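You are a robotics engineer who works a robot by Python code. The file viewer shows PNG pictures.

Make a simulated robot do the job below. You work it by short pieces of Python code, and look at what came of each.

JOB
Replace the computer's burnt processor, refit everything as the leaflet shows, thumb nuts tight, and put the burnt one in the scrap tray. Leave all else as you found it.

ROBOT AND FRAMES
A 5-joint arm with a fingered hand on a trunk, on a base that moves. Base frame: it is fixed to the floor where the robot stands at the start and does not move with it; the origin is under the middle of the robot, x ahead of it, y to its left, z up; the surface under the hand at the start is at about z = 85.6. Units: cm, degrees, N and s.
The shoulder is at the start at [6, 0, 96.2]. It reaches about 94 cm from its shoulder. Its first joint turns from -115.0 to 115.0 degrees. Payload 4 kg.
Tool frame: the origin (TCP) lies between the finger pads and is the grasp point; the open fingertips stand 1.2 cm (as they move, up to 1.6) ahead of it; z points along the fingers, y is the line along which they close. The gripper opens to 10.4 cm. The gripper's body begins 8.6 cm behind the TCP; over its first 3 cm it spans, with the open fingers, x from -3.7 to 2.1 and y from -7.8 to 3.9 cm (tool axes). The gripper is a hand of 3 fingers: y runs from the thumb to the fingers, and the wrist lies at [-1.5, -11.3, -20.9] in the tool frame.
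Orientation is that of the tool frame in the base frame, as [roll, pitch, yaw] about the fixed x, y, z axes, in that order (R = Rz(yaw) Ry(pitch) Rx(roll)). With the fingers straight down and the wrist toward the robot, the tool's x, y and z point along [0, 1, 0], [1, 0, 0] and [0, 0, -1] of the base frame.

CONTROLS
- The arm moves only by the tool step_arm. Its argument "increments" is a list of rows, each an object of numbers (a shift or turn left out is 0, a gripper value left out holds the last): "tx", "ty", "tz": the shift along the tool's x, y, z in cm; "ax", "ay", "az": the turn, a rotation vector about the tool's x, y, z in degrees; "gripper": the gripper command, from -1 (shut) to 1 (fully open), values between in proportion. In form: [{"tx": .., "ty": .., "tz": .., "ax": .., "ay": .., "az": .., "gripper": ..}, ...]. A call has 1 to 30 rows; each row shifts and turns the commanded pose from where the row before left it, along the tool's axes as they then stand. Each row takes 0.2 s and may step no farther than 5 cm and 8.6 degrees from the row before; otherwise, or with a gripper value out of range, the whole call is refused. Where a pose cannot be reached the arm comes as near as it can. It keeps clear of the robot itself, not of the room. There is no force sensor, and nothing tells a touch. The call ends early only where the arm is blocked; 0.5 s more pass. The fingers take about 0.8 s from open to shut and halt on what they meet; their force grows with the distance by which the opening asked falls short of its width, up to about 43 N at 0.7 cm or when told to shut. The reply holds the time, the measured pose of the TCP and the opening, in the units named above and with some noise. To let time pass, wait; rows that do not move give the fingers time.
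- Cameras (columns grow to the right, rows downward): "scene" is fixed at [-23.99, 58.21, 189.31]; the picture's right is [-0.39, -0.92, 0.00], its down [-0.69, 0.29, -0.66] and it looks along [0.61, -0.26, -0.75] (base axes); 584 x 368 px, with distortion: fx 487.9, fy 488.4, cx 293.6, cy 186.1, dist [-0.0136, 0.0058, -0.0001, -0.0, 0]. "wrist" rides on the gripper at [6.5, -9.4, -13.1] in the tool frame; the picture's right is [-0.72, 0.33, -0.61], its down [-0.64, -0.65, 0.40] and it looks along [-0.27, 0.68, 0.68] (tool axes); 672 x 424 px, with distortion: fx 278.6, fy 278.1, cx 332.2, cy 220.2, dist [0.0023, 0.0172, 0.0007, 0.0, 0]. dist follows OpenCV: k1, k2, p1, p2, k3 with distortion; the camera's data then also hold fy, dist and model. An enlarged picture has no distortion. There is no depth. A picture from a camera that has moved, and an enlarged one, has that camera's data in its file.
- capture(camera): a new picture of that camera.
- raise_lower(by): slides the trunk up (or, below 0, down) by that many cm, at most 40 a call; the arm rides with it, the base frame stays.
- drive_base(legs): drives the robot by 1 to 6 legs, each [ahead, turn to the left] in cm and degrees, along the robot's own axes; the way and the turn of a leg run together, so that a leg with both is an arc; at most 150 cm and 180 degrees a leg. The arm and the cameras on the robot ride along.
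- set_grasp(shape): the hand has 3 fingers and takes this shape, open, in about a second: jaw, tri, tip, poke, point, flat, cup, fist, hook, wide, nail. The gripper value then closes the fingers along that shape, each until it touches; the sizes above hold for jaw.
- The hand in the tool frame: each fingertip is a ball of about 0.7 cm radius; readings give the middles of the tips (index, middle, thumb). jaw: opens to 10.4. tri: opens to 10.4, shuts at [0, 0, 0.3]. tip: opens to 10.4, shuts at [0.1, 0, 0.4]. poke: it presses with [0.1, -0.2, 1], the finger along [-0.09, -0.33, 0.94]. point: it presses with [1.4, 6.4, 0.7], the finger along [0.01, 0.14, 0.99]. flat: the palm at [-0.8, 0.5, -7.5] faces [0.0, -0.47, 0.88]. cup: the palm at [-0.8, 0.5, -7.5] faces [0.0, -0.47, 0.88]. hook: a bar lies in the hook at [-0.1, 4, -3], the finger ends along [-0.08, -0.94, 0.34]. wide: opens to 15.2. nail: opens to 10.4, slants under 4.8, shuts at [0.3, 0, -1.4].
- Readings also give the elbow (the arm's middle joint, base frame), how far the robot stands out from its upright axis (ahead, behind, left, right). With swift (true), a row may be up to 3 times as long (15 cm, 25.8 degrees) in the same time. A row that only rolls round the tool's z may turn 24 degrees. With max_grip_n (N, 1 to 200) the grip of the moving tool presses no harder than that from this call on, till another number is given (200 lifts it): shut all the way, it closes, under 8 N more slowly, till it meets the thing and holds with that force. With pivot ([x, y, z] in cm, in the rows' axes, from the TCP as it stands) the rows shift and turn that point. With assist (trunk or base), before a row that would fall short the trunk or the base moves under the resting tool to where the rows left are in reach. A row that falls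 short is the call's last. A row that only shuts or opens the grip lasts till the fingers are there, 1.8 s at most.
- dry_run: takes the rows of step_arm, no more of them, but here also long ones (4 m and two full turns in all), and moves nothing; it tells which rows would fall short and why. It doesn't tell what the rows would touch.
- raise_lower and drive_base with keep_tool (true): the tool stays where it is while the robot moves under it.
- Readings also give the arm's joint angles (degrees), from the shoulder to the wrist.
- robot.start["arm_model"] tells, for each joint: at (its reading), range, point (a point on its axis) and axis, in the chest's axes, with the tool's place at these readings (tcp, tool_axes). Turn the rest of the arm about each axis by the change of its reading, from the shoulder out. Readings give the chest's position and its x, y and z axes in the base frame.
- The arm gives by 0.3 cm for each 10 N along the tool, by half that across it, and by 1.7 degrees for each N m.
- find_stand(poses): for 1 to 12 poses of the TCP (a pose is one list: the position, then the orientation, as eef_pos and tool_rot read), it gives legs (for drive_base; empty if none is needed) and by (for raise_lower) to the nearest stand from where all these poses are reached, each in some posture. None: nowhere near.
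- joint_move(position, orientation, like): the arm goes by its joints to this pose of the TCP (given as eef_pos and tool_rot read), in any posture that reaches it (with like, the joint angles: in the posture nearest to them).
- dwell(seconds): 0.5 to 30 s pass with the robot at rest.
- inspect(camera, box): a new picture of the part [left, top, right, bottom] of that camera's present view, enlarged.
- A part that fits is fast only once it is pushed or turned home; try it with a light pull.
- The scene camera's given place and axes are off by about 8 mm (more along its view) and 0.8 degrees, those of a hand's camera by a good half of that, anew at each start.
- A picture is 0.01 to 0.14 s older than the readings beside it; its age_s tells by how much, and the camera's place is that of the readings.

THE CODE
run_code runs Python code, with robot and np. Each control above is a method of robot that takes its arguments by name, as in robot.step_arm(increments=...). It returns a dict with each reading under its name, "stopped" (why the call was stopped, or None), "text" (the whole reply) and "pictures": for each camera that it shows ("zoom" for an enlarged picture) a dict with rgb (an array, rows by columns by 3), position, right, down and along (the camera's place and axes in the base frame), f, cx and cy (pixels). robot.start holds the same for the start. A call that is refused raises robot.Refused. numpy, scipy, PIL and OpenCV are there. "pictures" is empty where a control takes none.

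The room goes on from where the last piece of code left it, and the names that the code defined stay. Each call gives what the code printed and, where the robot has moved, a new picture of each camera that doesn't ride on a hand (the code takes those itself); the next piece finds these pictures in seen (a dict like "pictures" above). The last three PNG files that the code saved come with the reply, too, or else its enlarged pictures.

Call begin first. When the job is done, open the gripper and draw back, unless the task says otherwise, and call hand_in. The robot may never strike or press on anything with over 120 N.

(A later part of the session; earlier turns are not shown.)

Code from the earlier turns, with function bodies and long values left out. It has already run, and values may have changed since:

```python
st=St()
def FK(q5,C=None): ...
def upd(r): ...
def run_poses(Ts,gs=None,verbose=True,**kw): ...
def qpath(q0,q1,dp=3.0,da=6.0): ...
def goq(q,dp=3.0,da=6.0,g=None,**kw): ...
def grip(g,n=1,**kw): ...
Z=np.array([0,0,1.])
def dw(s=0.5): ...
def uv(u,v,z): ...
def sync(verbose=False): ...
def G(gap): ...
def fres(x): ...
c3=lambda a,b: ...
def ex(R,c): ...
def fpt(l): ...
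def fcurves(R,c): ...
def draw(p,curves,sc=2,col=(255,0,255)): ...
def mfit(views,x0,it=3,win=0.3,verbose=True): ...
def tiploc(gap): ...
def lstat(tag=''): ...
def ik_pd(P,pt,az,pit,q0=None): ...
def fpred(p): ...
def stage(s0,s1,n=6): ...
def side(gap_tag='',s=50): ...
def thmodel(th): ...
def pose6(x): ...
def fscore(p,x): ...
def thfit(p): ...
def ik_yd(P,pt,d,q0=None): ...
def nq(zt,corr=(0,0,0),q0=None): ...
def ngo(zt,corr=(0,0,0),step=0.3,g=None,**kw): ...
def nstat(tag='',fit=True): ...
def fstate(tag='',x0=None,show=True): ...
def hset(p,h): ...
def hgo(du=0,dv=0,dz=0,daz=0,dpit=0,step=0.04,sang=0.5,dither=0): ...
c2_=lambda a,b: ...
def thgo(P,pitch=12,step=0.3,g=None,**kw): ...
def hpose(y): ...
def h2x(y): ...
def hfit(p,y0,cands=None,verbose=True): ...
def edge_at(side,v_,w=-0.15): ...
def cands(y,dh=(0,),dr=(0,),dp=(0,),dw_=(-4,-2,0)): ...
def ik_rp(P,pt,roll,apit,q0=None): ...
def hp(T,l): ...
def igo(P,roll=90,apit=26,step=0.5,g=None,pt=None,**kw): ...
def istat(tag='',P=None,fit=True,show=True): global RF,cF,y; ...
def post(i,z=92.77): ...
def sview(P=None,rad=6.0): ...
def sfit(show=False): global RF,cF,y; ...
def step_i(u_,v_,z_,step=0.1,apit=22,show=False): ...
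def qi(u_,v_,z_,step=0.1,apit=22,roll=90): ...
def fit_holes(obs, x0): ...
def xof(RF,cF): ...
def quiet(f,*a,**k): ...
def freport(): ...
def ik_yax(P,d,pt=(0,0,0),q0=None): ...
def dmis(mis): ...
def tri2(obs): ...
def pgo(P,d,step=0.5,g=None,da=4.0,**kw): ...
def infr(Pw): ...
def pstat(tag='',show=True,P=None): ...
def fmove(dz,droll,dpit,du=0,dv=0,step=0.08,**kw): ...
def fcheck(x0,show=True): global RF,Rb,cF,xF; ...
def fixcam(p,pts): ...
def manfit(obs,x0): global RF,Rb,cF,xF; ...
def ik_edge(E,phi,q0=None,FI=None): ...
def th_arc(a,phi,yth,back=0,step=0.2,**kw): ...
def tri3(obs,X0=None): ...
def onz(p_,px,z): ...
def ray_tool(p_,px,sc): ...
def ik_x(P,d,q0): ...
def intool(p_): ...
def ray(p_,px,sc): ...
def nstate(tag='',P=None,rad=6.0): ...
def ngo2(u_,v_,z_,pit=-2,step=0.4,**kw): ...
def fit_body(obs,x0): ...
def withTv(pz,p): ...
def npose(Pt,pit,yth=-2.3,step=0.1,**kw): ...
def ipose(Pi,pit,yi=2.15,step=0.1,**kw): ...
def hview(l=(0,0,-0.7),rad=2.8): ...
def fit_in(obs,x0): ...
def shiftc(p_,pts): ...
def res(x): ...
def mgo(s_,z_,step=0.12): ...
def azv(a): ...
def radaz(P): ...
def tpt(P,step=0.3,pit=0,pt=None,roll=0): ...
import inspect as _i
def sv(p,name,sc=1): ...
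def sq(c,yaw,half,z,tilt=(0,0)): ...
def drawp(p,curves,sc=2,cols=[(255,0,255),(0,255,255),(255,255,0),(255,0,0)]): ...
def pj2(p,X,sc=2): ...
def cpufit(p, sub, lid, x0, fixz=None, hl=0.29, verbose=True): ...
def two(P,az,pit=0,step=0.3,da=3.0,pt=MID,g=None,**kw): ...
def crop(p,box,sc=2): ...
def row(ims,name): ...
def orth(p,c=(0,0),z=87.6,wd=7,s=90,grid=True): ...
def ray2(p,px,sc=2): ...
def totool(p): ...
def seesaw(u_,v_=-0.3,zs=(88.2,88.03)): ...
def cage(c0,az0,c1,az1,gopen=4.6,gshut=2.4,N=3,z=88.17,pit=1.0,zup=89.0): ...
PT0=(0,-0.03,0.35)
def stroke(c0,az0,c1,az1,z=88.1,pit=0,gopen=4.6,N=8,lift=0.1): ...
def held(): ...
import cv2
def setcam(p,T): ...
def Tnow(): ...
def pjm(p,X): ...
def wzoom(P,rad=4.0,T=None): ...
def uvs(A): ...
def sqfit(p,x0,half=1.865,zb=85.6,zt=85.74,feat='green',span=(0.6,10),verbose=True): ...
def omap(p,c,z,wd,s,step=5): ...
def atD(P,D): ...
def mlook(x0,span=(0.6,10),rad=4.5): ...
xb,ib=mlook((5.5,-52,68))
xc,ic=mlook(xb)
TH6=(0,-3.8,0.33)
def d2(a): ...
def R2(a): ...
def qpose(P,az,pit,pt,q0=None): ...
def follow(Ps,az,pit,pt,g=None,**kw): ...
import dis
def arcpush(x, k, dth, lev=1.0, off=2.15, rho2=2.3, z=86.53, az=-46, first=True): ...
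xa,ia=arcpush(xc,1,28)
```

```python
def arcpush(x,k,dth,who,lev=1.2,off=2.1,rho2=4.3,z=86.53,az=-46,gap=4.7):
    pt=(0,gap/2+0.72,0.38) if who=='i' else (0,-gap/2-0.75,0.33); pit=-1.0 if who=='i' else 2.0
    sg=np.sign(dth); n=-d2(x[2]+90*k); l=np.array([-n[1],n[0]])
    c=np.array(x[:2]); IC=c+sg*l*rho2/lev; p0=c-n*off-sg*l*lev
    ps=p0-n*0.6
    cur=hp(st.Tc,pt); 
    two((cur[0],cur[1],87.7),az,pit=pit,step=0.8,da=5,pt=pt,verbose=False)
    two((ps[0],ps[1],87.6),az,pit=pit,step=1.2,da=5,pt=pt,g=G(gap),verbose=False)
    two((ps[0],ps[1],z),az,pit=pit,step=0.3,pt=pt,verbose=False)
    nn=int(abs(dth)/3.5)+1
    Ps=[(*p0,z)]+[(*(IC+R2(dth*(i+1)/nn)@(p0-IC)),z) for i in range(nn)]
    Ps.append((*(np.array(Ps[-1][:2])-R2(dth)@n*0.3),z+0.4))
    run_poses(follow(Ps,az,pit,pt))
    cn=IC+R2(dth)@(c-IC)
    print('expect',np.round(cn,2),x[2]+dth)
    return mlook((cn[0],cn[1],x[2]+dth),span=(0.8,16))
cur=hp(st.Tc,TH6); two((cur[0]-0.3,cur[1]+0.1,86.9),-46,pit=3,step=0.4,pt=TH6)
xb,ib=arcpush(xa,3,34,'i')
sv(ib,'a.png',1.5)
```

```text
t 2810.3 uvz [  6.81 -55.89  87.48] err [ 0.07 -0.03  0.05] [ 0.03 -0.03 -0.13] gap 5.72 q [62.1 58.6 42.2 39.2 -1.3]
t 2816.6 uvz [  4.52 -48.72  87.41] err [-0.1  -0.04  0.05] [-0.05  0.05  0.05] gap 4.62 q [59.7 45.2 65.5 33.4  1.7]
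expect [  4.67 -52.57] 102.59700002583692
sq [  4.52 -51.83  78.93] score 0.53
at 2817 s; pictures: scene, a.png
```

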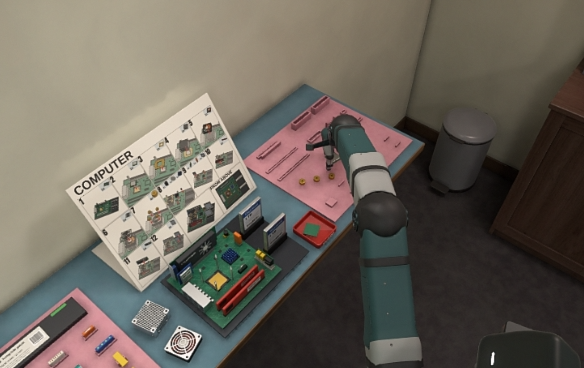

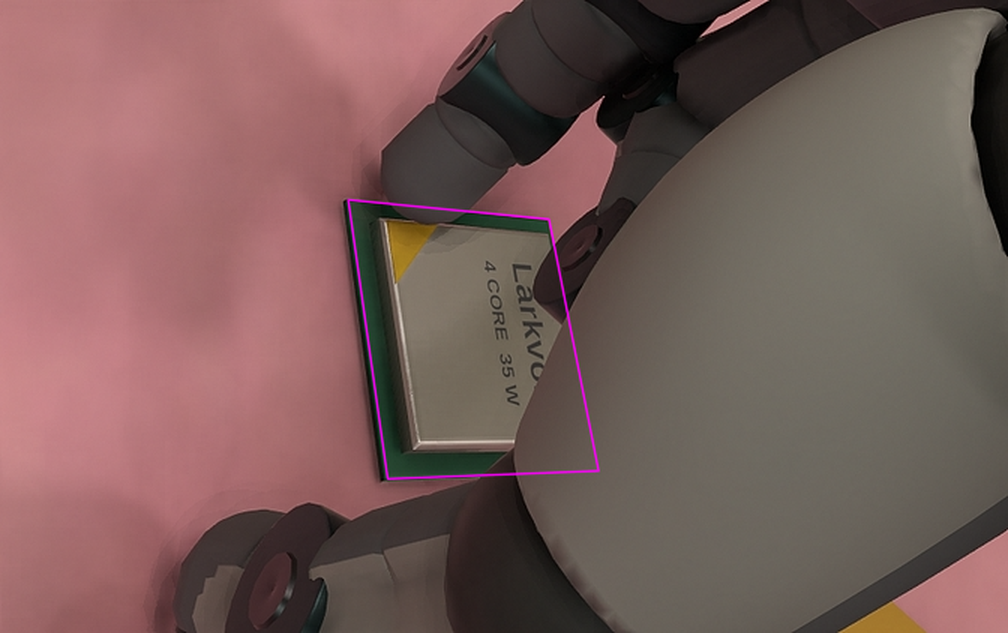

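```python
two((xb[0],xb[1],88.0),-56,pit=0,step=1.0,da=4,pt=PT0,g=G(4.8))
sync()
xb,ib=mlook(xb)
az0=xb[2]-135
two((xb[0],xb[1],86.5),az0,pit=0,step=0.3,pt=PT0)
xb,ib=mlook(xb)
grip(-1,1,max_grip_n=10); dw(0.5)
print(st.r['fingertips'])
xc,ic=mlook(xb)
two((xb[0],xb[1],86.8),az0,pit=0,step=0.1,pt=PT0)
xd,id_=mlook(xc)
row([ib,ic],'a.png'); sv(id_,'b.png',1.5)
```

```text
t 2817.9 uvz [  4.41 -51.74  88.48] err [-0.1   0.14  0.13] [-0.01  0.01  0.03] gap 4.82 q [61.9 47.4 60.7 34.2 11.5]
sq [  4.47 -51.87  78.6 ] score 0.73
t 2819.6 uvz [  4.34 -51.87  86.83] err [-0.1   0.05 -0.02] [-0.17  0.08  0.12] gap 4.82 q [62.  48.5 61.4 32.6 11.8]
sq [  4.49 -51.75  78.74] score 0.7
t 2820.7 uvz [  4.37 -52.03  86.99] err [-0.07 -0.11  0.14] [-0.17  0.08  0.12] gap 3.13 q [62.  48.4 61.3 32.7 11.8]
[[-0.03, 1.91, 0.44], [-0.83, -0.46, -5.42], [-0.03, -2.08, 0.36]]
sq [  4.53 -51.62  78.64] score 0.59
t 2822.1 uvz [  4.48 -51.84  87.1 ] err [ 0.01 -0.04 -0.05] [-0.13  0.19  0.13] gap 2.61 q [61.9 48.3 61.2 33.  11.8]
sq [  4.6  -51.53  79.21] score 0.59
at 2822 s; pictures: scene, a.png, b.png
```

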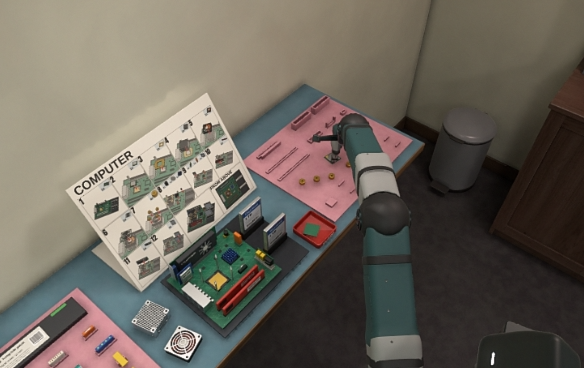

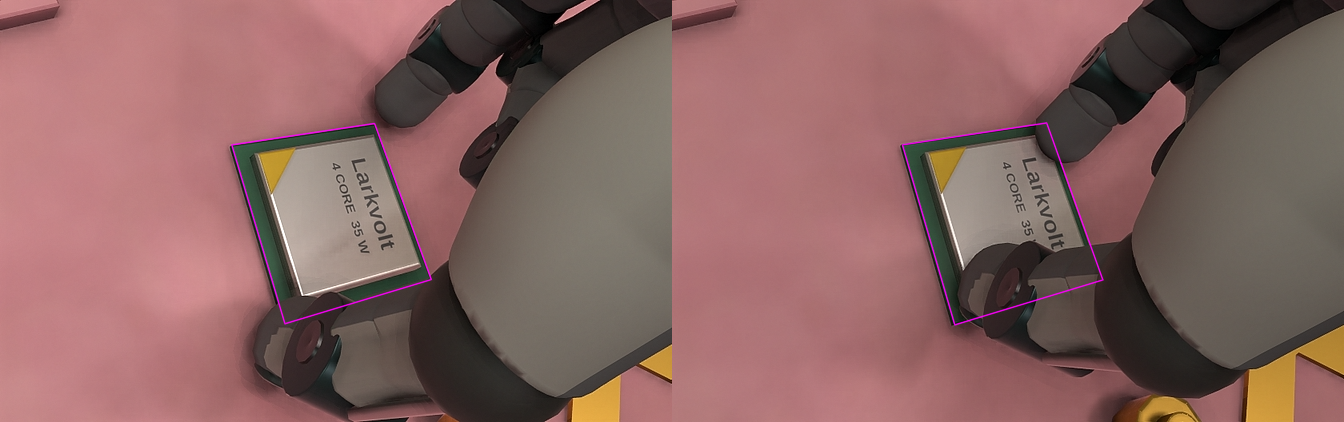

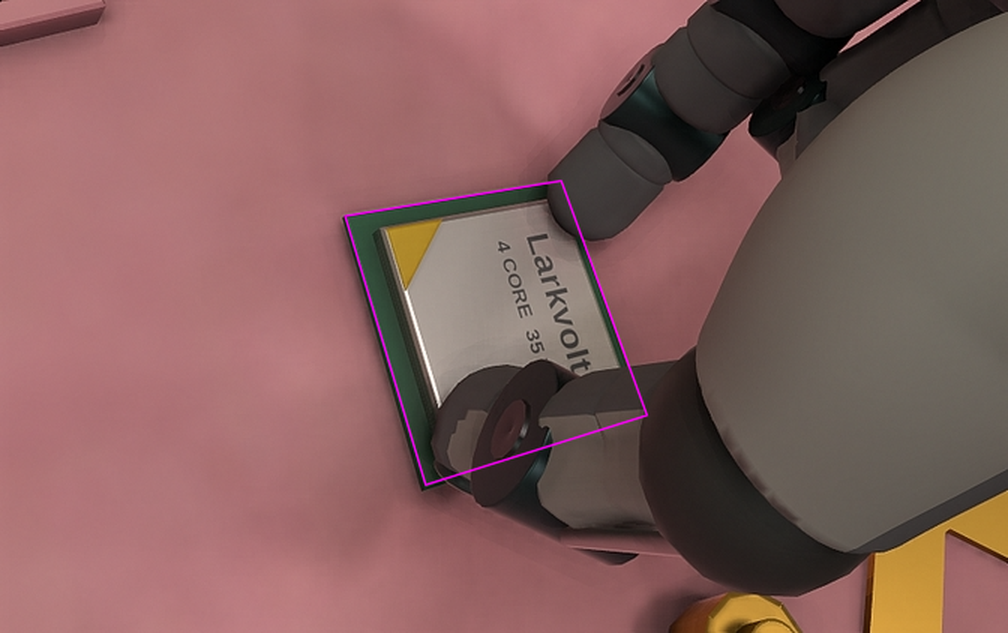

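```python
two((4.8,-51.9,86.72),-40,pit=0,step=0.2,da=2,pt=PT0)
xa,ia=mlook((4.8,-51.8,94),span=(0.6,16))
two((5.0,-51.9,86.75),-19,pit=0,step=0.2,da=2,pt=PT0)
xb,ib=mlook((5.0,-51.8,xa[2]+18),span=(0.6,16))
print(st.r['fingertips'])
row([ia,ib],'a.png')
```

```text
t 2824.8 uvz [  4.92 -51.7   87.06] err [ 0.08  0.2  -0.01] [0.11 0.04 0.02] gap 2.61 q [60.8 50.2 57.3 35.5 -7.2]
sq [  4.72 -51.58  95.71] score 0.57
t 2827.8 uvz [  5.06 -51.85  87.09] err [-0.01 -0.06  0.01] [ 0.15 -0.05 -0.07] gap 2.61 q [ 59.4  47.5  63.6  27.2 -32.1]
sq [  4.78 -52.01 115.95] score 0.52
[[0.08, 1.77, 0.39], [-0.79, -0.25, -5.78], [-0.03, -2.2, 0.25]]
at 2828 s; pictures: scene, a.png
```

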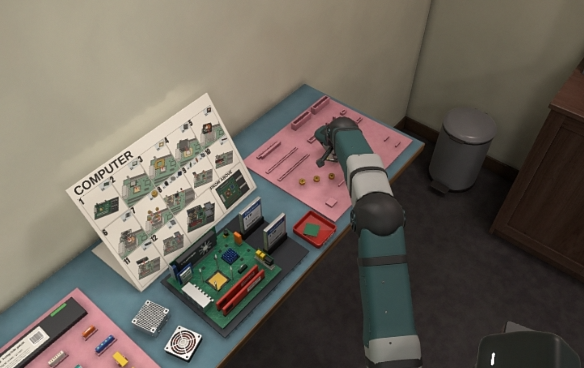

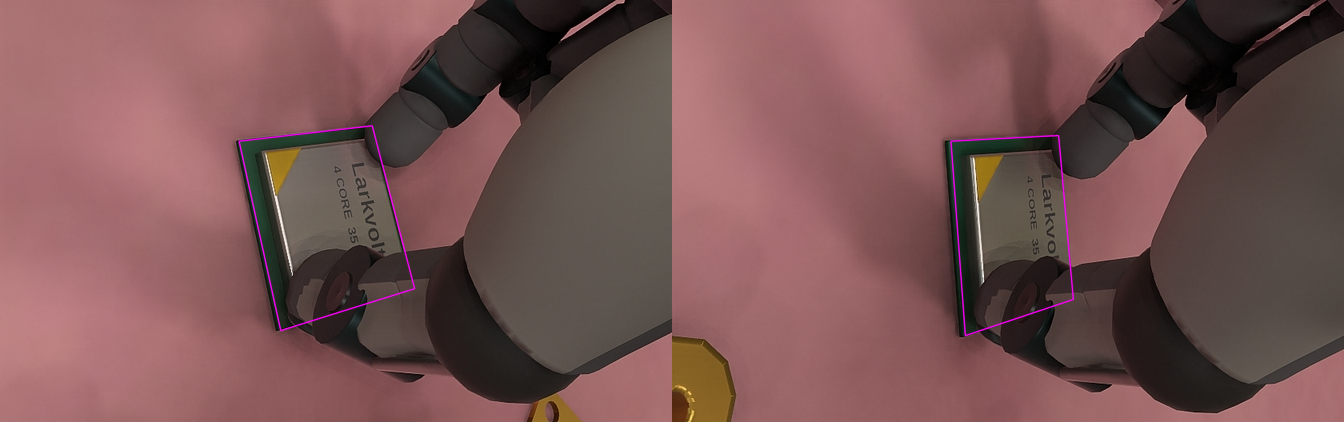

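```python
two((5.3,-51.9,86.72),-5,pit=0,step=0.2,da=2,pt=PT0)
xa,ia=mlook((5.0,-52,129),span=(0.8,12))
grip(G(5.5),2,max_grip_n=4)
two((5.3,-51.7,88.2),-8,pit=0,step=0.4,da=3,pt=PT0)
two((5.0,-52,88.6),-46,pit=0,step=0.6,da=7,pt=PT0)
sync()
xb,ib=mlook(xa,span=(0.8,12))
print(radaz(tuple(xb[:2])))
row([ia,ib],'a.png')
```

```text
t 2830.4 uvz [  5.26 -51.74  86.98] err [-0.09 -0.04 -0.02] [-0.11  0.09  0.07] gap 2.0 q [ 58.3  43.4  75.2  11.3 -51. ]
sq [  5.58 -50.92 112.23] score 0.06
t 2831.7 uvz [  5.28 -51.74  86.99] err [-0.07 -0.04 -0.01] [-0.01  0.08 -0.13] gap 5.56 q [ 58.3  43.5  75.   11.5 -50.8]
t 2832.9 uvz [  5.28 -51.53  88.63] err [-0.08 -0.01  0.13] [ 0.04 -0.01  0.13] gap 5.55 q [ 58.4  43.2  71.5  17.9 -46.4]
t 2834.8 uvz [  5.26 -52.07  88.98] err [ 0.24 -0.04  0.03] [ 0.25  0.03 -0.07] gap 5.55 q [61.1 50.  54.6 38.6  0. ]
sq [  5.59 -50.18 100.29] score 0.99
-44.76733729116866
at 2835 s; pictures: scene, a.png
```

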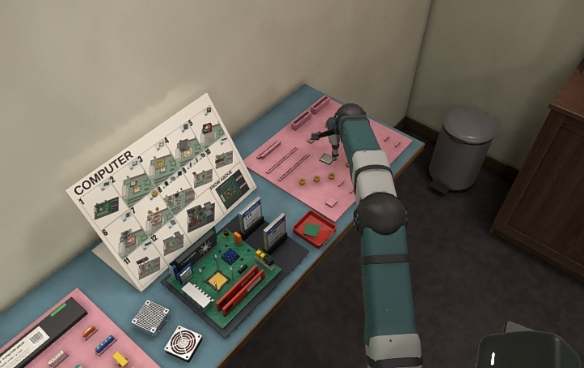

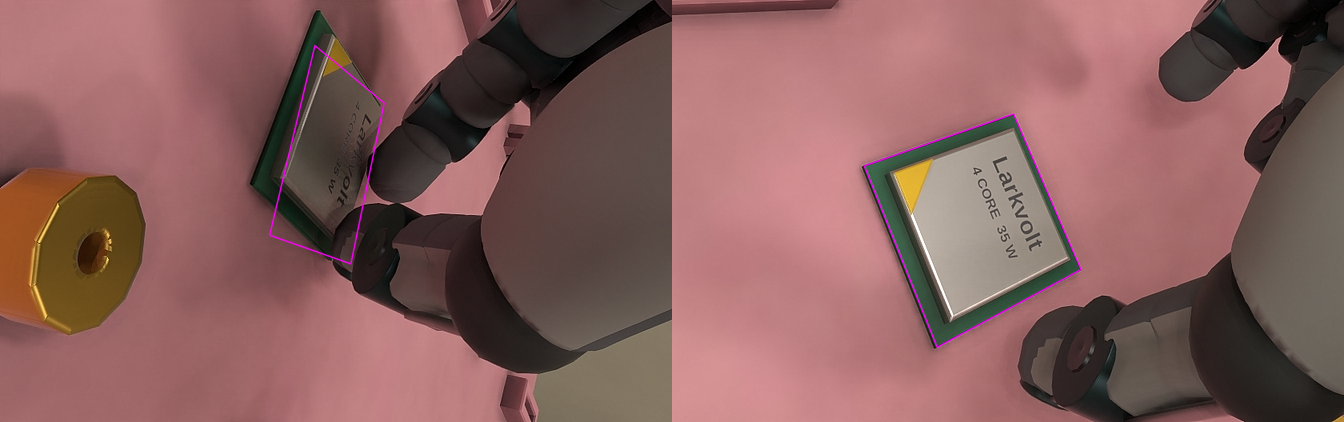

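```python
two((xb[0],xb[1],88.0),-66,pit=0,step=0.8,da=5,pt=PT0,g=G(4.4))
sync()
two((xb[0],xb[1],86.55),-66,pit=0,step=0.3,pt=PT0)
xa,ia=mlook(xb)
grip(-1,1,max_grip_n=8); dw(0.5)
two((xb[0],xb[1],86.72),-66,pit=0,step=0.1,pt=PT0)
xc,ic=mlook(xa)
print(st.r['fingertips'])
two((5.5,-51,86.72),-48,pit=0,step=0.2,da=2,pt=PT0)
xd,id_=mlook((5.5,-51,xc[2]+18),span=(0.6,16))
row([ia,ic],'a.png'); sv(id_,'b.png')
```

```text
t 2836.6 uvz [  5.31 -50.34  88.47] err [-0.21 -0.09  0.13] [ 0.    0.23 -0.04] gap 4.32 q [61.  44.6 67.2 28.4 25.3]
t 2838.0 uvz [  5.48 -50.28  87.02] err [-0.03 -0.03  0.13] [-0.04  0.1   0.03] gap 4.32 q [61.  45.5 67.9 26.8 25.3]
sq [  5.43 -50.1   99.6 ] score 0.67
t 2839.3 uvz [  5.5  -50.35  87.29] err [-0.01 -0.1   0.4 ] [-0.13  0.06  0.1 ] gap 1.01 q [61.  45.4 67.8 26.8 25.3]
t 2841.4 uvz [  5.5  -50.15  87.12] err [-0.01  0.1   0.06] [-0.05  0.1   0.03] gap 1.11 q [60.9 45.2 68.2 26.8 25.3]
sq [  5.54 -49.85 111.81] score 0.64
[[0.07, 1.02, 0.39], [-0.87, -0.23, -5.59], [-0.01, -1.76, 0.33]]
t 2844.3 uvz [  5.58 -51.05  87.19] err [ 0.07 -0.02  0.12] [-0.03  0.04  0.03] gap 0.43 q [60.4 49.5 58.4 35.1  3.2]
sq [  5.91 -51.46 131.61] score 0.64
at 2844 s; pictures: scene, a.png, b.png
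```

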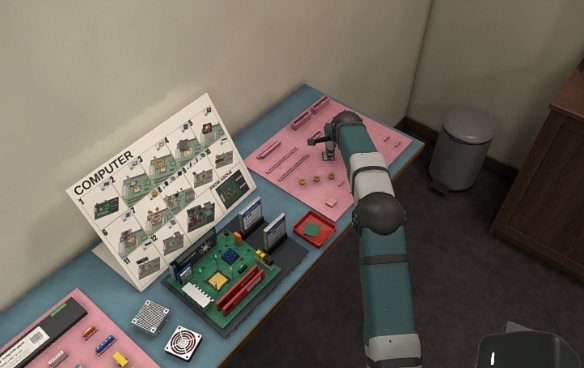

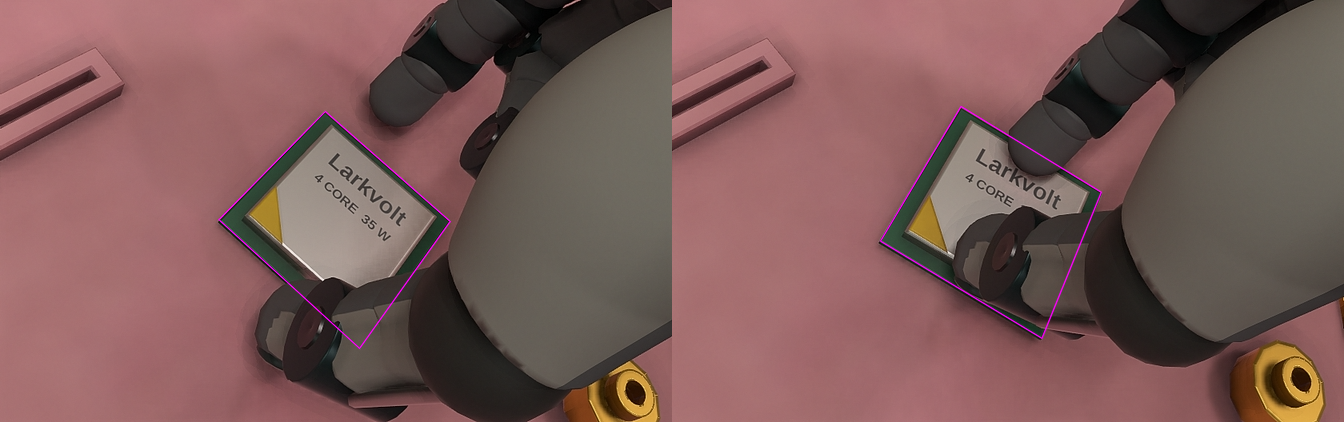

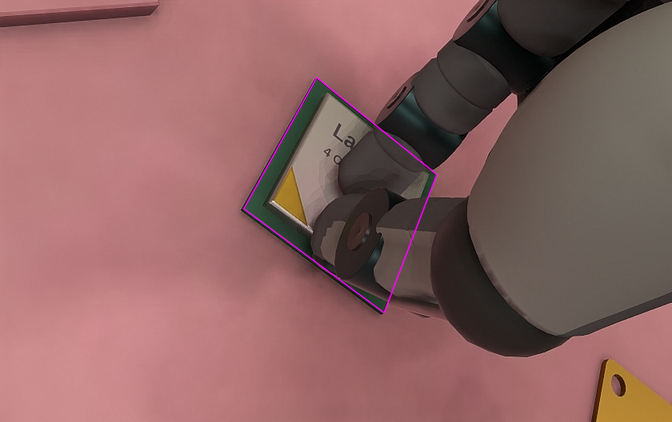

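```python
two((5.5,-51,86.72),-43.5,pit=0,step=0.2,da=2,pt=PT0)
two((5.5,-51,88.0),-44,pit=0,step=0.4,pt=PT0)
two((5.5,-51,90.0),-45,pit=0,step=0.8,pt=PT0,g=G(5))
r=robot.set_grasp(shape='nail'); upd(r); st.g=1.0
grip(G(4.2),3,max_grip_n=5)
sync()
xb,ib=mlook(xd,span=(0.6,10))
print(radaz(tuple(xb[:2])),st.r['fingertips'])
sv(ib,'a.png',1.5)
```

```text
t 2845.4 uvz [  5.51 -50.99  87.16] err [-0.02  0.02  0.09] [ 0.03  0.11 -0.07] gap 0.0 q [60.2 49.6 58.1 35.3 -1.9]
t 2847.7 uvz [  5.55 -51.16  88.41] err [ 0.02 -0.14  0.06] [0.06 0.08 0.03] gap 0.0 q [60.2 49.4 56.4 37.2 -1.5]
t 2849.2 uvz [  5.65 -51.03  90.4 ] err [ 0.13 -0.01  0.05] [ 0.06 -0.06 -0.17] gap 4.92 q [60.3 48.6 54.8 39.6 -0.2]
t 2852.8 uvz [  5.65 -51.03  90.42] err [ 0.13 -0.01  0.07] [ 0.13 -0.13  0.03] gap 4.2 q [60.3 48.6 54.8 39.6 -0.2]
sq [  5.94 -51.37 131.65] score 1.0
-45.220422368936966 [[0.11, 2.67, -1.42], [-0.93, -0.37, -4.68], [0.08, -2.97, -1.57]]
at 2853 s; pictures: scene, a.png
```

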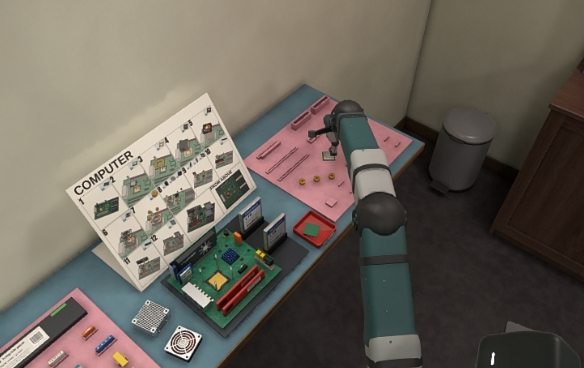

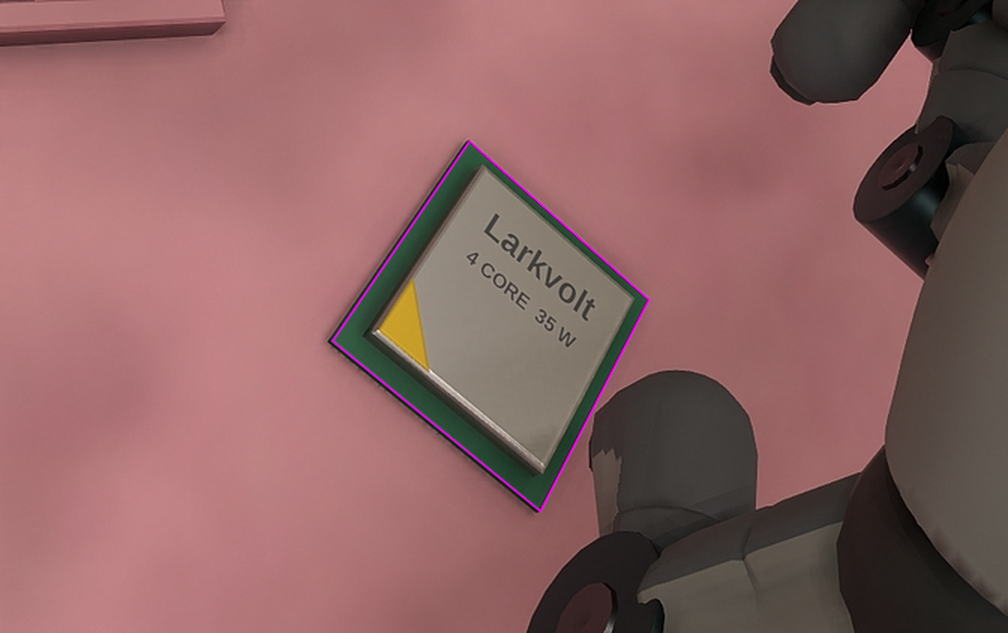

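```python
NP=(0.17,-0.05,-0.75)   # midpoint of the nail tips in the tool frame
def npick(x,az,zs=85.6,press=0.1,N=5,gap=4.2,pit=0,dy=0):
    c=np.array(x[:2])+dy*d2(az)
    two((c[0],c[1],zs+1.2),az,pit=pit,step=1.0,pt=NP,g=G(gap),verbose=False)
    sync()
    two((c[0],c[1],zs-press),az,pit=pit,step=0.25,pt=NP)
    grip(-1,1,max_grip_n=N); dw(0.5)
    print(st.r['fingertips'],st.r['finger_gap'])
    return c
def held2(): return robot.inspect(camera='wrist',box=[283,222,409,302])['pictures']['zoom']
def flow(a,b,pts):
    ga=cv2.cvtColor(a['rgb'],cv2.COLOR_RGB2GRAY); gb=cv2.cvtColor(b['rgb'],cv2.COLOR_RGB2GRAY)
    p1,s_,e=cv2.calcOpticalFlowPyrLK(ga,gb,np.float32(pts).reshape(-1,1,2),None,winSize=(31,31),maxLevel=3)
    return np.round(p1.reshape(-1,2)-np.array(pts),1).tolist()
c=npick(xb,-46.5)
ha=held2()
two((c[0],c[1],86.3),-46.0,pit=0,step=0.2,pt=NP)
hb=held2(); print(st.r['fingertips'],st.r['finger_gap'])
row([ha['rgb'],hb['rgb']],'a.png')
sv(sview(uv(c[0],c[1],86.5),rad=4.5),'b.png',1.5)
```

```text
t 2855.6 uvz [  5.98 -51.6   84.89] err [ 0.12 -0.09  0.14] [0.05 0.09 0.13] gap 4.2 q [60.5 52.4 57.  33.6  1.3]
t 2856.3 uvz [  6.   -51.58  84.98] err [ 0.14 -0.06  0.23] [-0.09 -0.05  0.13] gap 3.35 q [60.5 52.4 56.9 33.5  1.3]
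[[0.12, 2.12, -1.39], [-0.87, -0.43, -5.13], [0.25, -2.52, -1.51]] 3.24
t 2858.1 uvz [  5.82 -51.48  85.48] err [-0.04  0.04 -0.07] [0.09 0.19 0.03] gap 3.12 q [60.5 51.9 56.8 34.4  0.6]
[[0.12, 2.12, -1.39], [-0.86, -0.32, -5.65], [0.25, -2.52, -1.51]] 3.12
at 2858 s; pictures: scene, a.png, b.png
```

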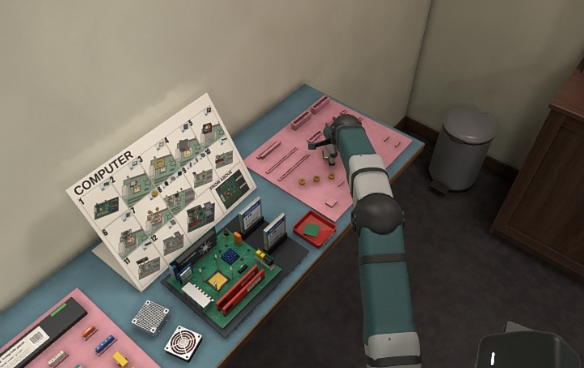

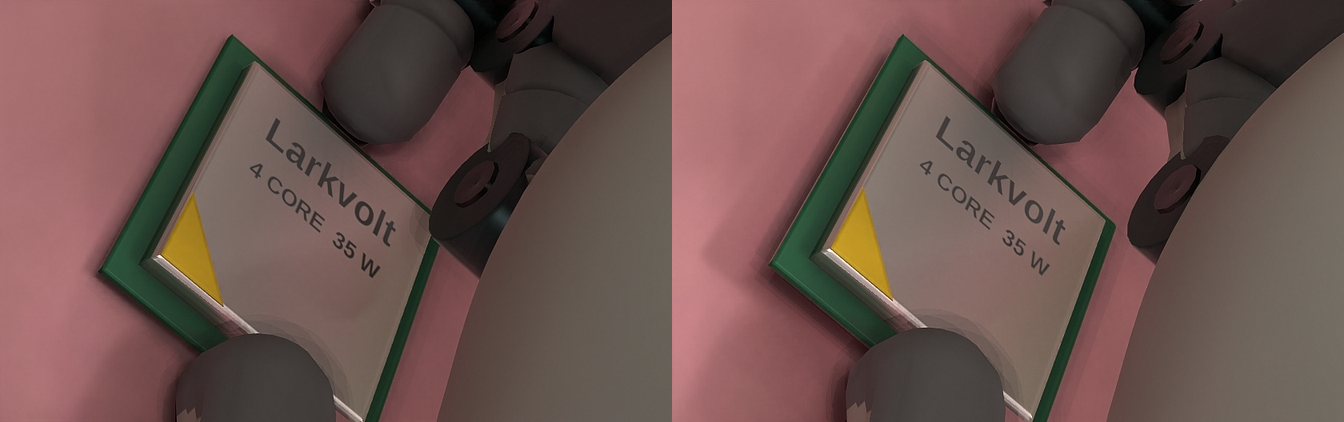

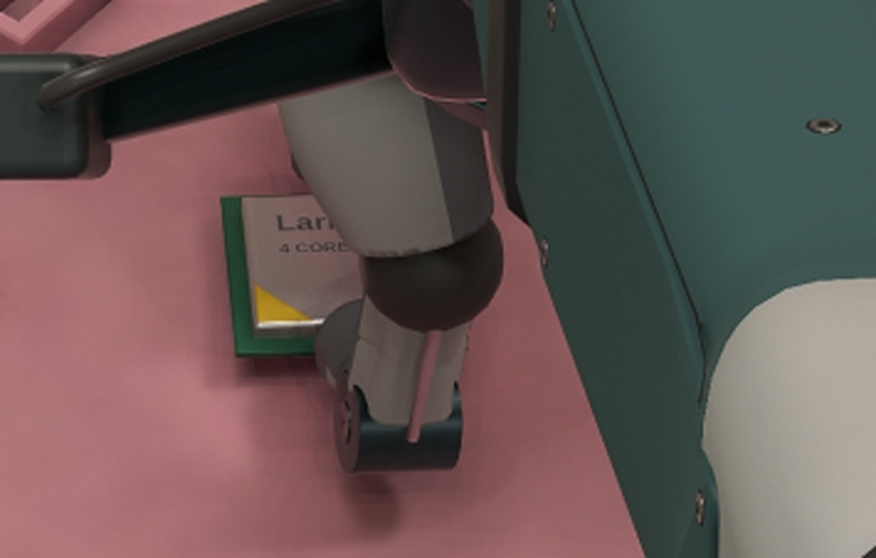

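```python
PTS=[(270,128),(388,240),(188,195),(218,296),(100,264),(230,38)]
for i in range(3):
    dw(6); hc=held2(); print(round(st.r['time']),flow(hb,hc,PTS),st.r['finger_gap'],st.r['fingertips'])
row([hb['rgb'],hc['rgb']],'a.png')
```

```text
2864 [[-0.9, 4.2], [1.7, -0.4], [1.6, 9.5], [4.6, 9.1], [3.6, 13.0], [-3.6, 3.7]] 3.12 [[0.15, 2.24, -1.37], [-0.86, -0.32, -5.65], [0.07, -2.48, -1.41]]
2870 [[-1.6, 1.3], [-1.2, 0.9], [-4.7, 7.5], [-3.1, 3.3], [-3.2, 3.6], [-1.2, -0.3]] 3.13 [[0.16, 2.22, -1.36], [-0.86, -0.32, -5.65], [0.18, -2.51, -1.38]]
2876 [[0.9, 1.2], [2.1, -1.1], [-4.6, 21.9], [6.8, 1.6], [3.1, 0.2], [-2.0, 2.4]] 3.15 [[0.25, 2.32, -1.29], [-0.86, -0.32, -5.65], [0.12, -2.35, -1.46]]
at 2876 s; pictures: scene, a.png
```

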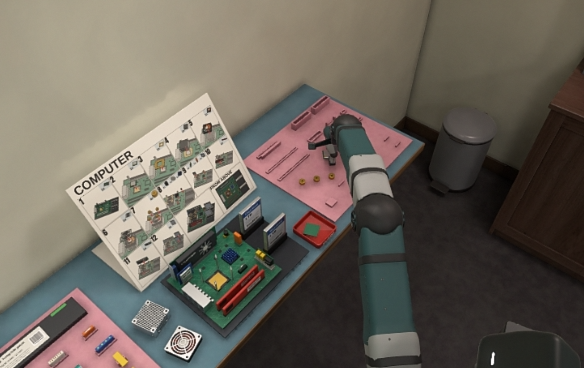

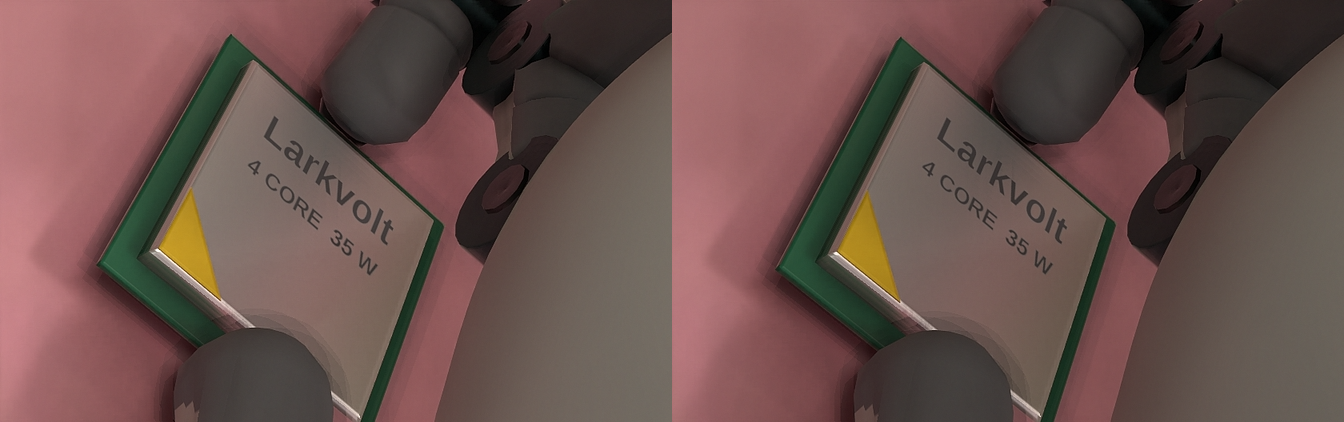

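```python
PTS=[(270,128),(388,240),(250,168),(230,38),(100,264),(255,328),(178,400),(375,143)]
def series(n,dt=0.5,ref=None):
    out=[]
    for i in range(n):
        quiet(dw,dt); h=held2(); out.append(h)
        print(round(st.r['time'],1),flow(ref or hb,h,PTS),st.r['finger_gap'],st.r['fingertips'][0],st.r['fingertips'][2])
    return out
S=series(10)
```

```text
2876.6 [[-0.4, 0.3], [0.3, -0.9], [-21.4, -5.8], [-2.2, 0.2], [-0.7, -2.4], [3.9, 0.8], [4.0, 2.5], [-0.4, -0.2]] 3.14 [0.25, 2.32, -1.29] [0.27, -2.56, -1.54]
2877.1 [[-0.4, 0.3], [0.3, -1.0], [0.5, 0.6], [-2.2, 0.3], [-0.6, -2.0], [4.0, 0.9], [4.0, 2.3], [-0.5, -0.3]] 3.14 [0.25, 2.32, -1.29] [0.27, -2.56, -1.54]
2877.7 [[-0.4, 0.3], [0.3, -1.0], [0.5, 0.6], [-2.1, 0.5], [-0.2, -1.6], [4.1, 1.0], [4.0, 2.1], [-0.7, -0.4]] 3.14 [0.25, 2.32, -1.29] [0.27, -2.56, -1.54]
2878.2 [[-0.3, 0.3], [0.3, -1.0], [0.6, 0.6], [-2.1, 0.7], [3.2, 2.3], [4.2, 1.0], [4.0, 2.0], [-0.9, -0.4]] 3.14 [0.25, 2.32, -1.29] [0.27, -2.56, -1.54]
2878.7 [[-0.3, 0.3], [0.3, -1.0], [0.5, 0.6], [-2.1, 0.6], [1.6, 0.6], [4.2, 1.0], [4.0, 2.0], [-0.8, -0.4]] 3.14 [0.25, 2.32, -1.29] [0.27, -2.56, -1.54]
2879.2 [[-0.3, 0.4], [0.3, -1.1], [0.6, 0.6], [-2.1, 1.0], [3.3, 2.4], [4.4, 1.2], [4.0, 1.7], [-1.2, -0.5]] 3.14 [0.25, 2.32, -1.29] [0.27, -2.56, -1.54]
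2879.7 [[-0.4, 0.2], [0.3, -0.9], [-44.2, 57.5], [-2.1, -0.2], [-0.5, -3.6], [3.6, 0.6], [-19.9, 85.0], [-0.1, -0.1]] 3.14 [0.25, 2.32, -1.29] [0.27, -2.56, -1.54]
2880.2 [[-0.3, 0.3], [0.3, -1.0], [0.6, 0.6], [-2.1, 0.7], [3.3, 2.3], [4.2, 1.1], [4.0, 1.9], [-0.9, -0.4]] 3.14 [0.25, 2.32, -1.29] [0.27, -2.56, -1.54]
2880.7 [[-6.4, 9.6], [-4.4, 6.8], [-6.5, 11.1], [-6.6, 7.1], [-7.4, 17.3], [-9.2, 11.5], [-3.2, 13.1], [-5.1, 4.7]] 3.0 [0.22, 2.25, -1.44] [0.23, -2.52, -1.37]
2881.2 [[-6.6, 9.7], [-4.4, 7.1], [-6.7, 11.2], [-6.8, 6.8], [-7.6, 17.3], [-9.7, 11.5], [-6.0, 52.9], [-4.7, 4.9]] 2.99 [0.22, 2.25, -1.44] [0.23, -2.52, -1.37]
at 2881 s; pictures: scene, 3703_zoom.png, 3705_zoom.png, 3707_zoom.png
```

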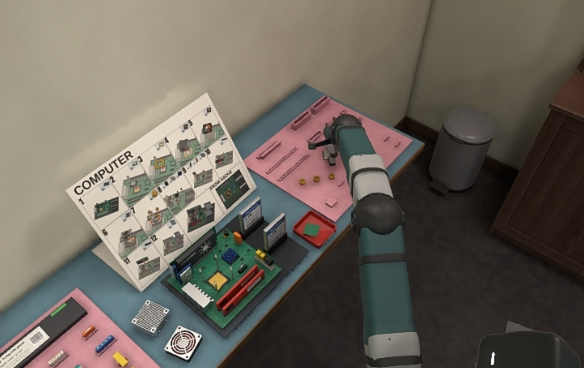

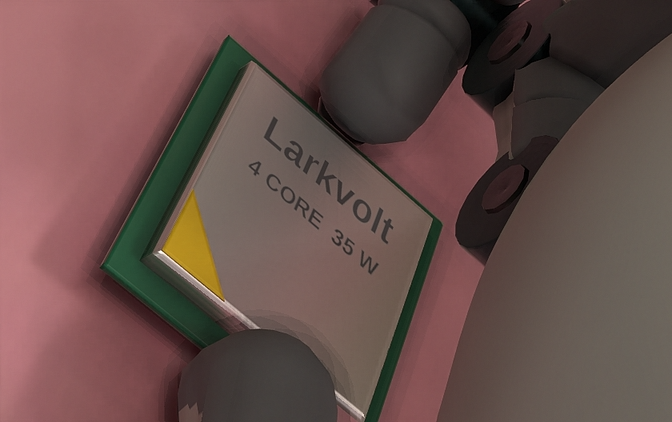

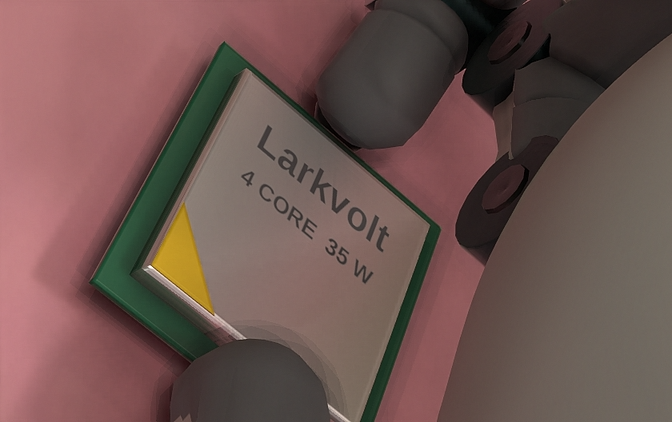

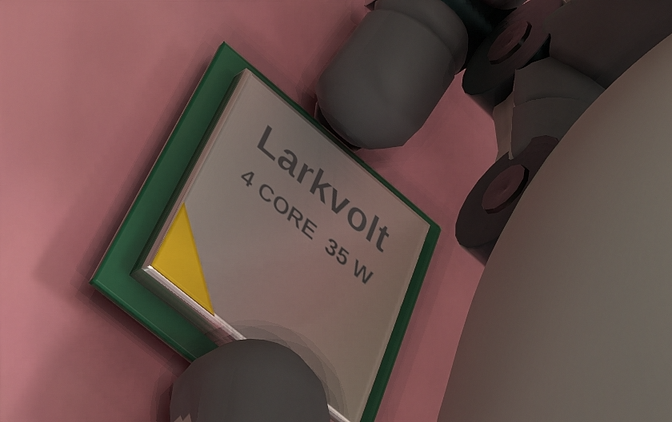

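```python
PT2=[(270,128),(388,240),(230,38)]
def watch(n,dt,ref,move=None):
    out=[]; txt=[]
    for i in range(n):
        if move is None: quiet(dw,dt)
        else: quiet(move,i)
        h=held2(); out.append(h); f=np.array(flow(ref,h,PT2))
        txt.append('%.0f g%.2f %s'%(st.r['time'],st.r['finger_gap'],np.round(f.ravel()).astype(int).tolist()))
        if st.r['finger_gap']<2.0: break
    print('\n'.join(txt)); return out
S=watch(16,2.5,hb)
row([S[0]['rgb'],S[-1]['rgb']],'a.png')
```

```text
2884 g3.06 [-5, 5, -2, 1, -7, 4]
2886 g3.06 [-4, 5, -2, 1, -7, 4]
2889 g3.14 [-2, 1, -2, -1, -4, 0]
2891 g3.14 [-2, 1, -2, -1, -4, 0]
2894 g3.14 [-2, 1, -2, -1, -4, 0]
2896 g3.07 [-6, 4, -5, 3, -5, 1]
2899 g3.07 [-6, 4, -5, 3, -5, 1]
2901 g3.05 [-2, 3, -2, 2, -2, 2]
2904 g3.05 [-2, 3, -2, 2, -2, 2]
2906 g3.05 [-3, 7, 0, 2, -6, 6]
2909 g3.05 [-4, 4, -4, 3, -4, 3]
2911 g3.04 [-4, 5, -3, 3, -4, 3]
2914 g3.04 [-4, 5, -3, 3, -4, 3]
2916 g3.03 [-4, 10, 0, 4, -7, 7]
2919 g3.09 [-2, 2, -3, 3, -2, 0]
2921 g3.09 [-3, 6, -1, 3, -5, 5]
at 2921 s; pictures: scene, a.png
```

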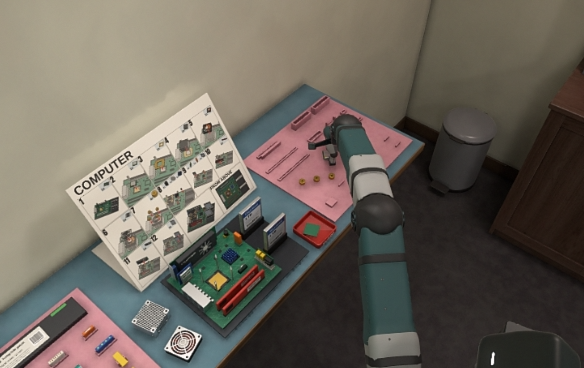

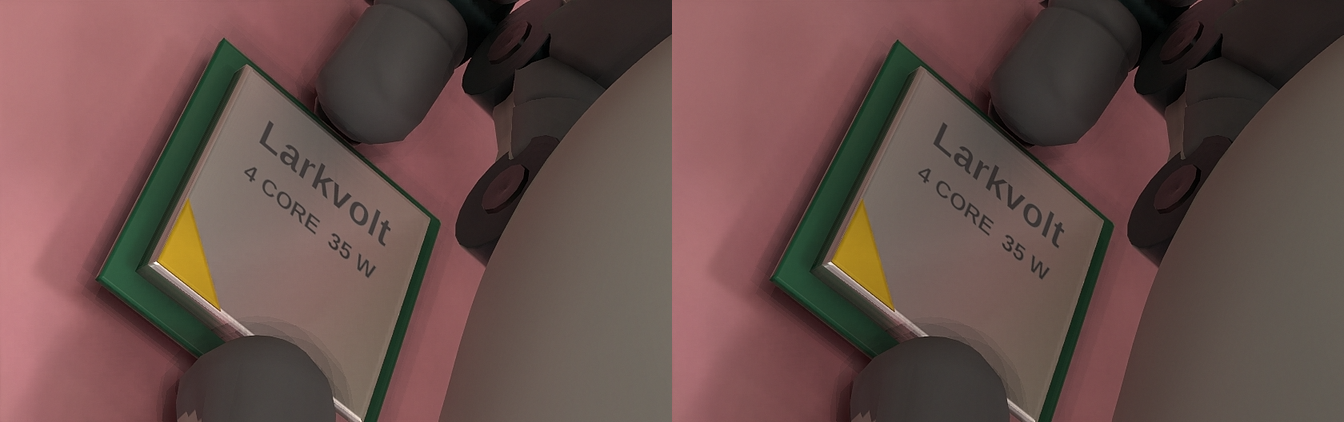

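```python
two((c[0],c[1],85.62),-45.5,pit=0,step=0.2,pt=NP)
grip(G(4.2),2)
two((c[0],c[1],86.6),-45.5,pit=0,step=0.4,pt=NP)
xb,ib=mlook(xb)
def npick(x,az,zs=85.6,press=0.05,N=5,gap=4.2,pit=0,dy=0,gs=None):
    c=np.array(x[:2])+dy*d2(az)
    two((c[0],c[1],zs+1.0),az,pit=pit,step=1.0,pt=NP,g=G(gap),verbose=False)
    sync()
    two((c[0],c[1],zs-press),az,pit=pit,step=0.25,pt=NP)
    grip(-1 if gs is None else G(gs),2,max_grip_n=N); dw(0.5)
    print(st.r['fingertips'],st.r['finger_gap'])
    return c
c=npick(xb,-45.8,N=4,gs=2.85)
two((c[0],c[1],86.3),-45.5,pit=0,step=0.2,pt=NP)
hb2=held2()
S=watch(10,2.5,hb2)
row([hb2['rgb'],S[-1]['rgb']],'a.png')
```

```text
t 2922.4 uvz [  5.96 -51.6   85.02] err [ 0.1  -0.08  0.15] [-0.22  0.08  0.23] gap 3.09 q [60.4 52.4 56.7 33.9 -0.1]
t 2923.9 uvz [  5.94 -51.6   85.01] err [ 0.08 -0.08  0.14] [-0.15  0.29  0.23] gap 4.25 q [60.4 52.5 56.5 34.1 -0.1]
t 2925.2 uvz [  5.95 -51.69  85.7 ] err [ 0.09 -0.17 -0.15] [-0.08  0.22  0.13] gap 4.21 q [60.5 52.  56.1 35.  -0.1]
sq [  5.98 -51.39 134.06] score 0.77
t 2926.9 uvz [  5.9  -51.64  84.89] err [ 0.01 -0.1   0.09] [ 0.12 -0.12  0.03] gap 4.17 q [60.5 52.4 57.  33.6  0.6]
t 2927.8 uvz [  5.94 -51.67  84.87] err [ 0.05 -0.13  0.07] [ 0.12 -0.12 -0.17] gap 3.43 q [60.5 52.4 57.  33.5  0.6]
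[[0.18, 2.28, -1.39], [-0.92, -0.39, -5.32], [0.21, -2.59, -1.5]] 3.27
t 2929.5 uvz [  5.92 -51.48  85.41] err [ 0.03  0.06 -0.14] [0.2  0.22 0.23] gap 3.19 q [60.4 52.  56.6 34.6 -0.1]
2932 g3.24 [-1, -1, 0, -2, -1, -2]
2934 g3.20 [-5, 5, -1, 1, -5, 3]
2937 g3.20 [-5, 5, -1, 1, -5, 3]
2940 g3.18 [-6, 1, 0, -4, -7, 6]
2942 g3.13 [-11, 9, -2, 0, -12, 12]
2944 g3.13 [-11, 8, -2, 0, -12, 11]
2947 g3.16 [-11, 5, -4, 2, -7, 7]
2950 g3.16 [-11, 10, -1, 2, -10, 12]
2952 g3.16 [-11, 12, 0, 2, -11, 14]
2954 g3.21 [-12, 2, -2, -7, -13, 8]
at 2955 s; pictures: scene, a.png
```

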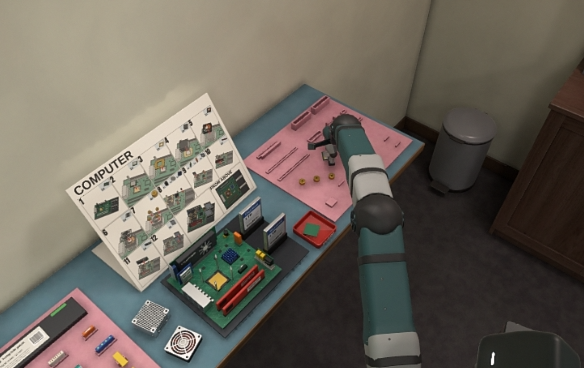

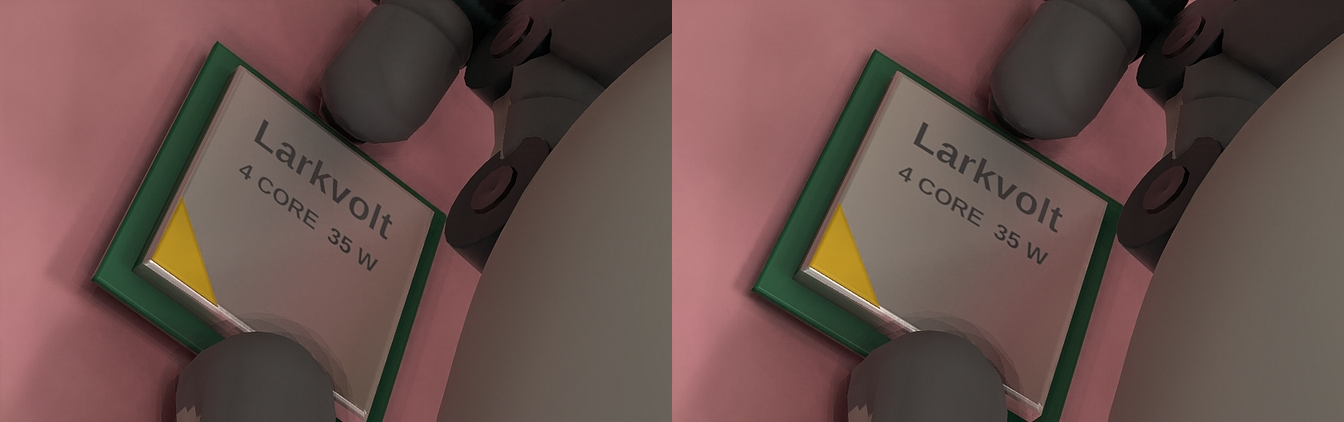

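```python
def nput(c,az,zs=85.62,gap=4.2):
    two((c[0],c[1],zs+0.05),az,pit=0,step=0.2,pt=NP,verbose=False)
    quiet(grip,G(gap),2)
    two((c[0],c[1],zs+1.0),az,pit=0,step=0.4,pt=NP,verbose=False)
nput(c,-45.5)
xb,ib=mlook(xb)
c=npick(xb,-45.5,zs=85.86,press=0,N=6,gap=3.7)
ha=held2()
two((c[0],c[1],86.55),-45.5,pit=0,step=0.15,pt=NP)
hb3=held2(); print(st.r['finger_gap'],st.r['fingertips'])
row([ha['rgb'],hb3['rgb']],'a.png')
sv(sview(uv(c[0],c[1],86.5),rad=4.5),'b.png',1.5)
```

```text
sq [  6.07 -51.35 134.38] score 0.78
t 2959.6 uvz [  6.07 -51.42  85.03] err [ 0.09  0.08 -0.08] [-0.12  0.12  0.23] gap 3.69 q [60.3 52.3 57.  33.9  0.1]
t 2960.9 uvz [  6.07 -51.46  85.05] err [ 0.08  0.05 -0.06] [-0.12  0.12  0.23] gap 3.17 q [60.3 52.3 56.9 33.9  0. ]
[[0.15, 2.32, -1.46], [-0.91, -0.29, -5.67], [0.23, -2.49, -1.49]] 3.18
t 2962.7 uvz [  5.98 -51.49  85.8 ] err [-0.    0.01  0.  ] [-0.12  0.12  0.23] gap 3.16 q [60.4 51.9 56.2 35.   0. ]
3.16 [[0.15, 2.32, -1.46], [-0.91, -0.37, -5.78], [0.23, -2.49, -1.49]]
at 2963 s; pictures: scene, a.png, b.png
```

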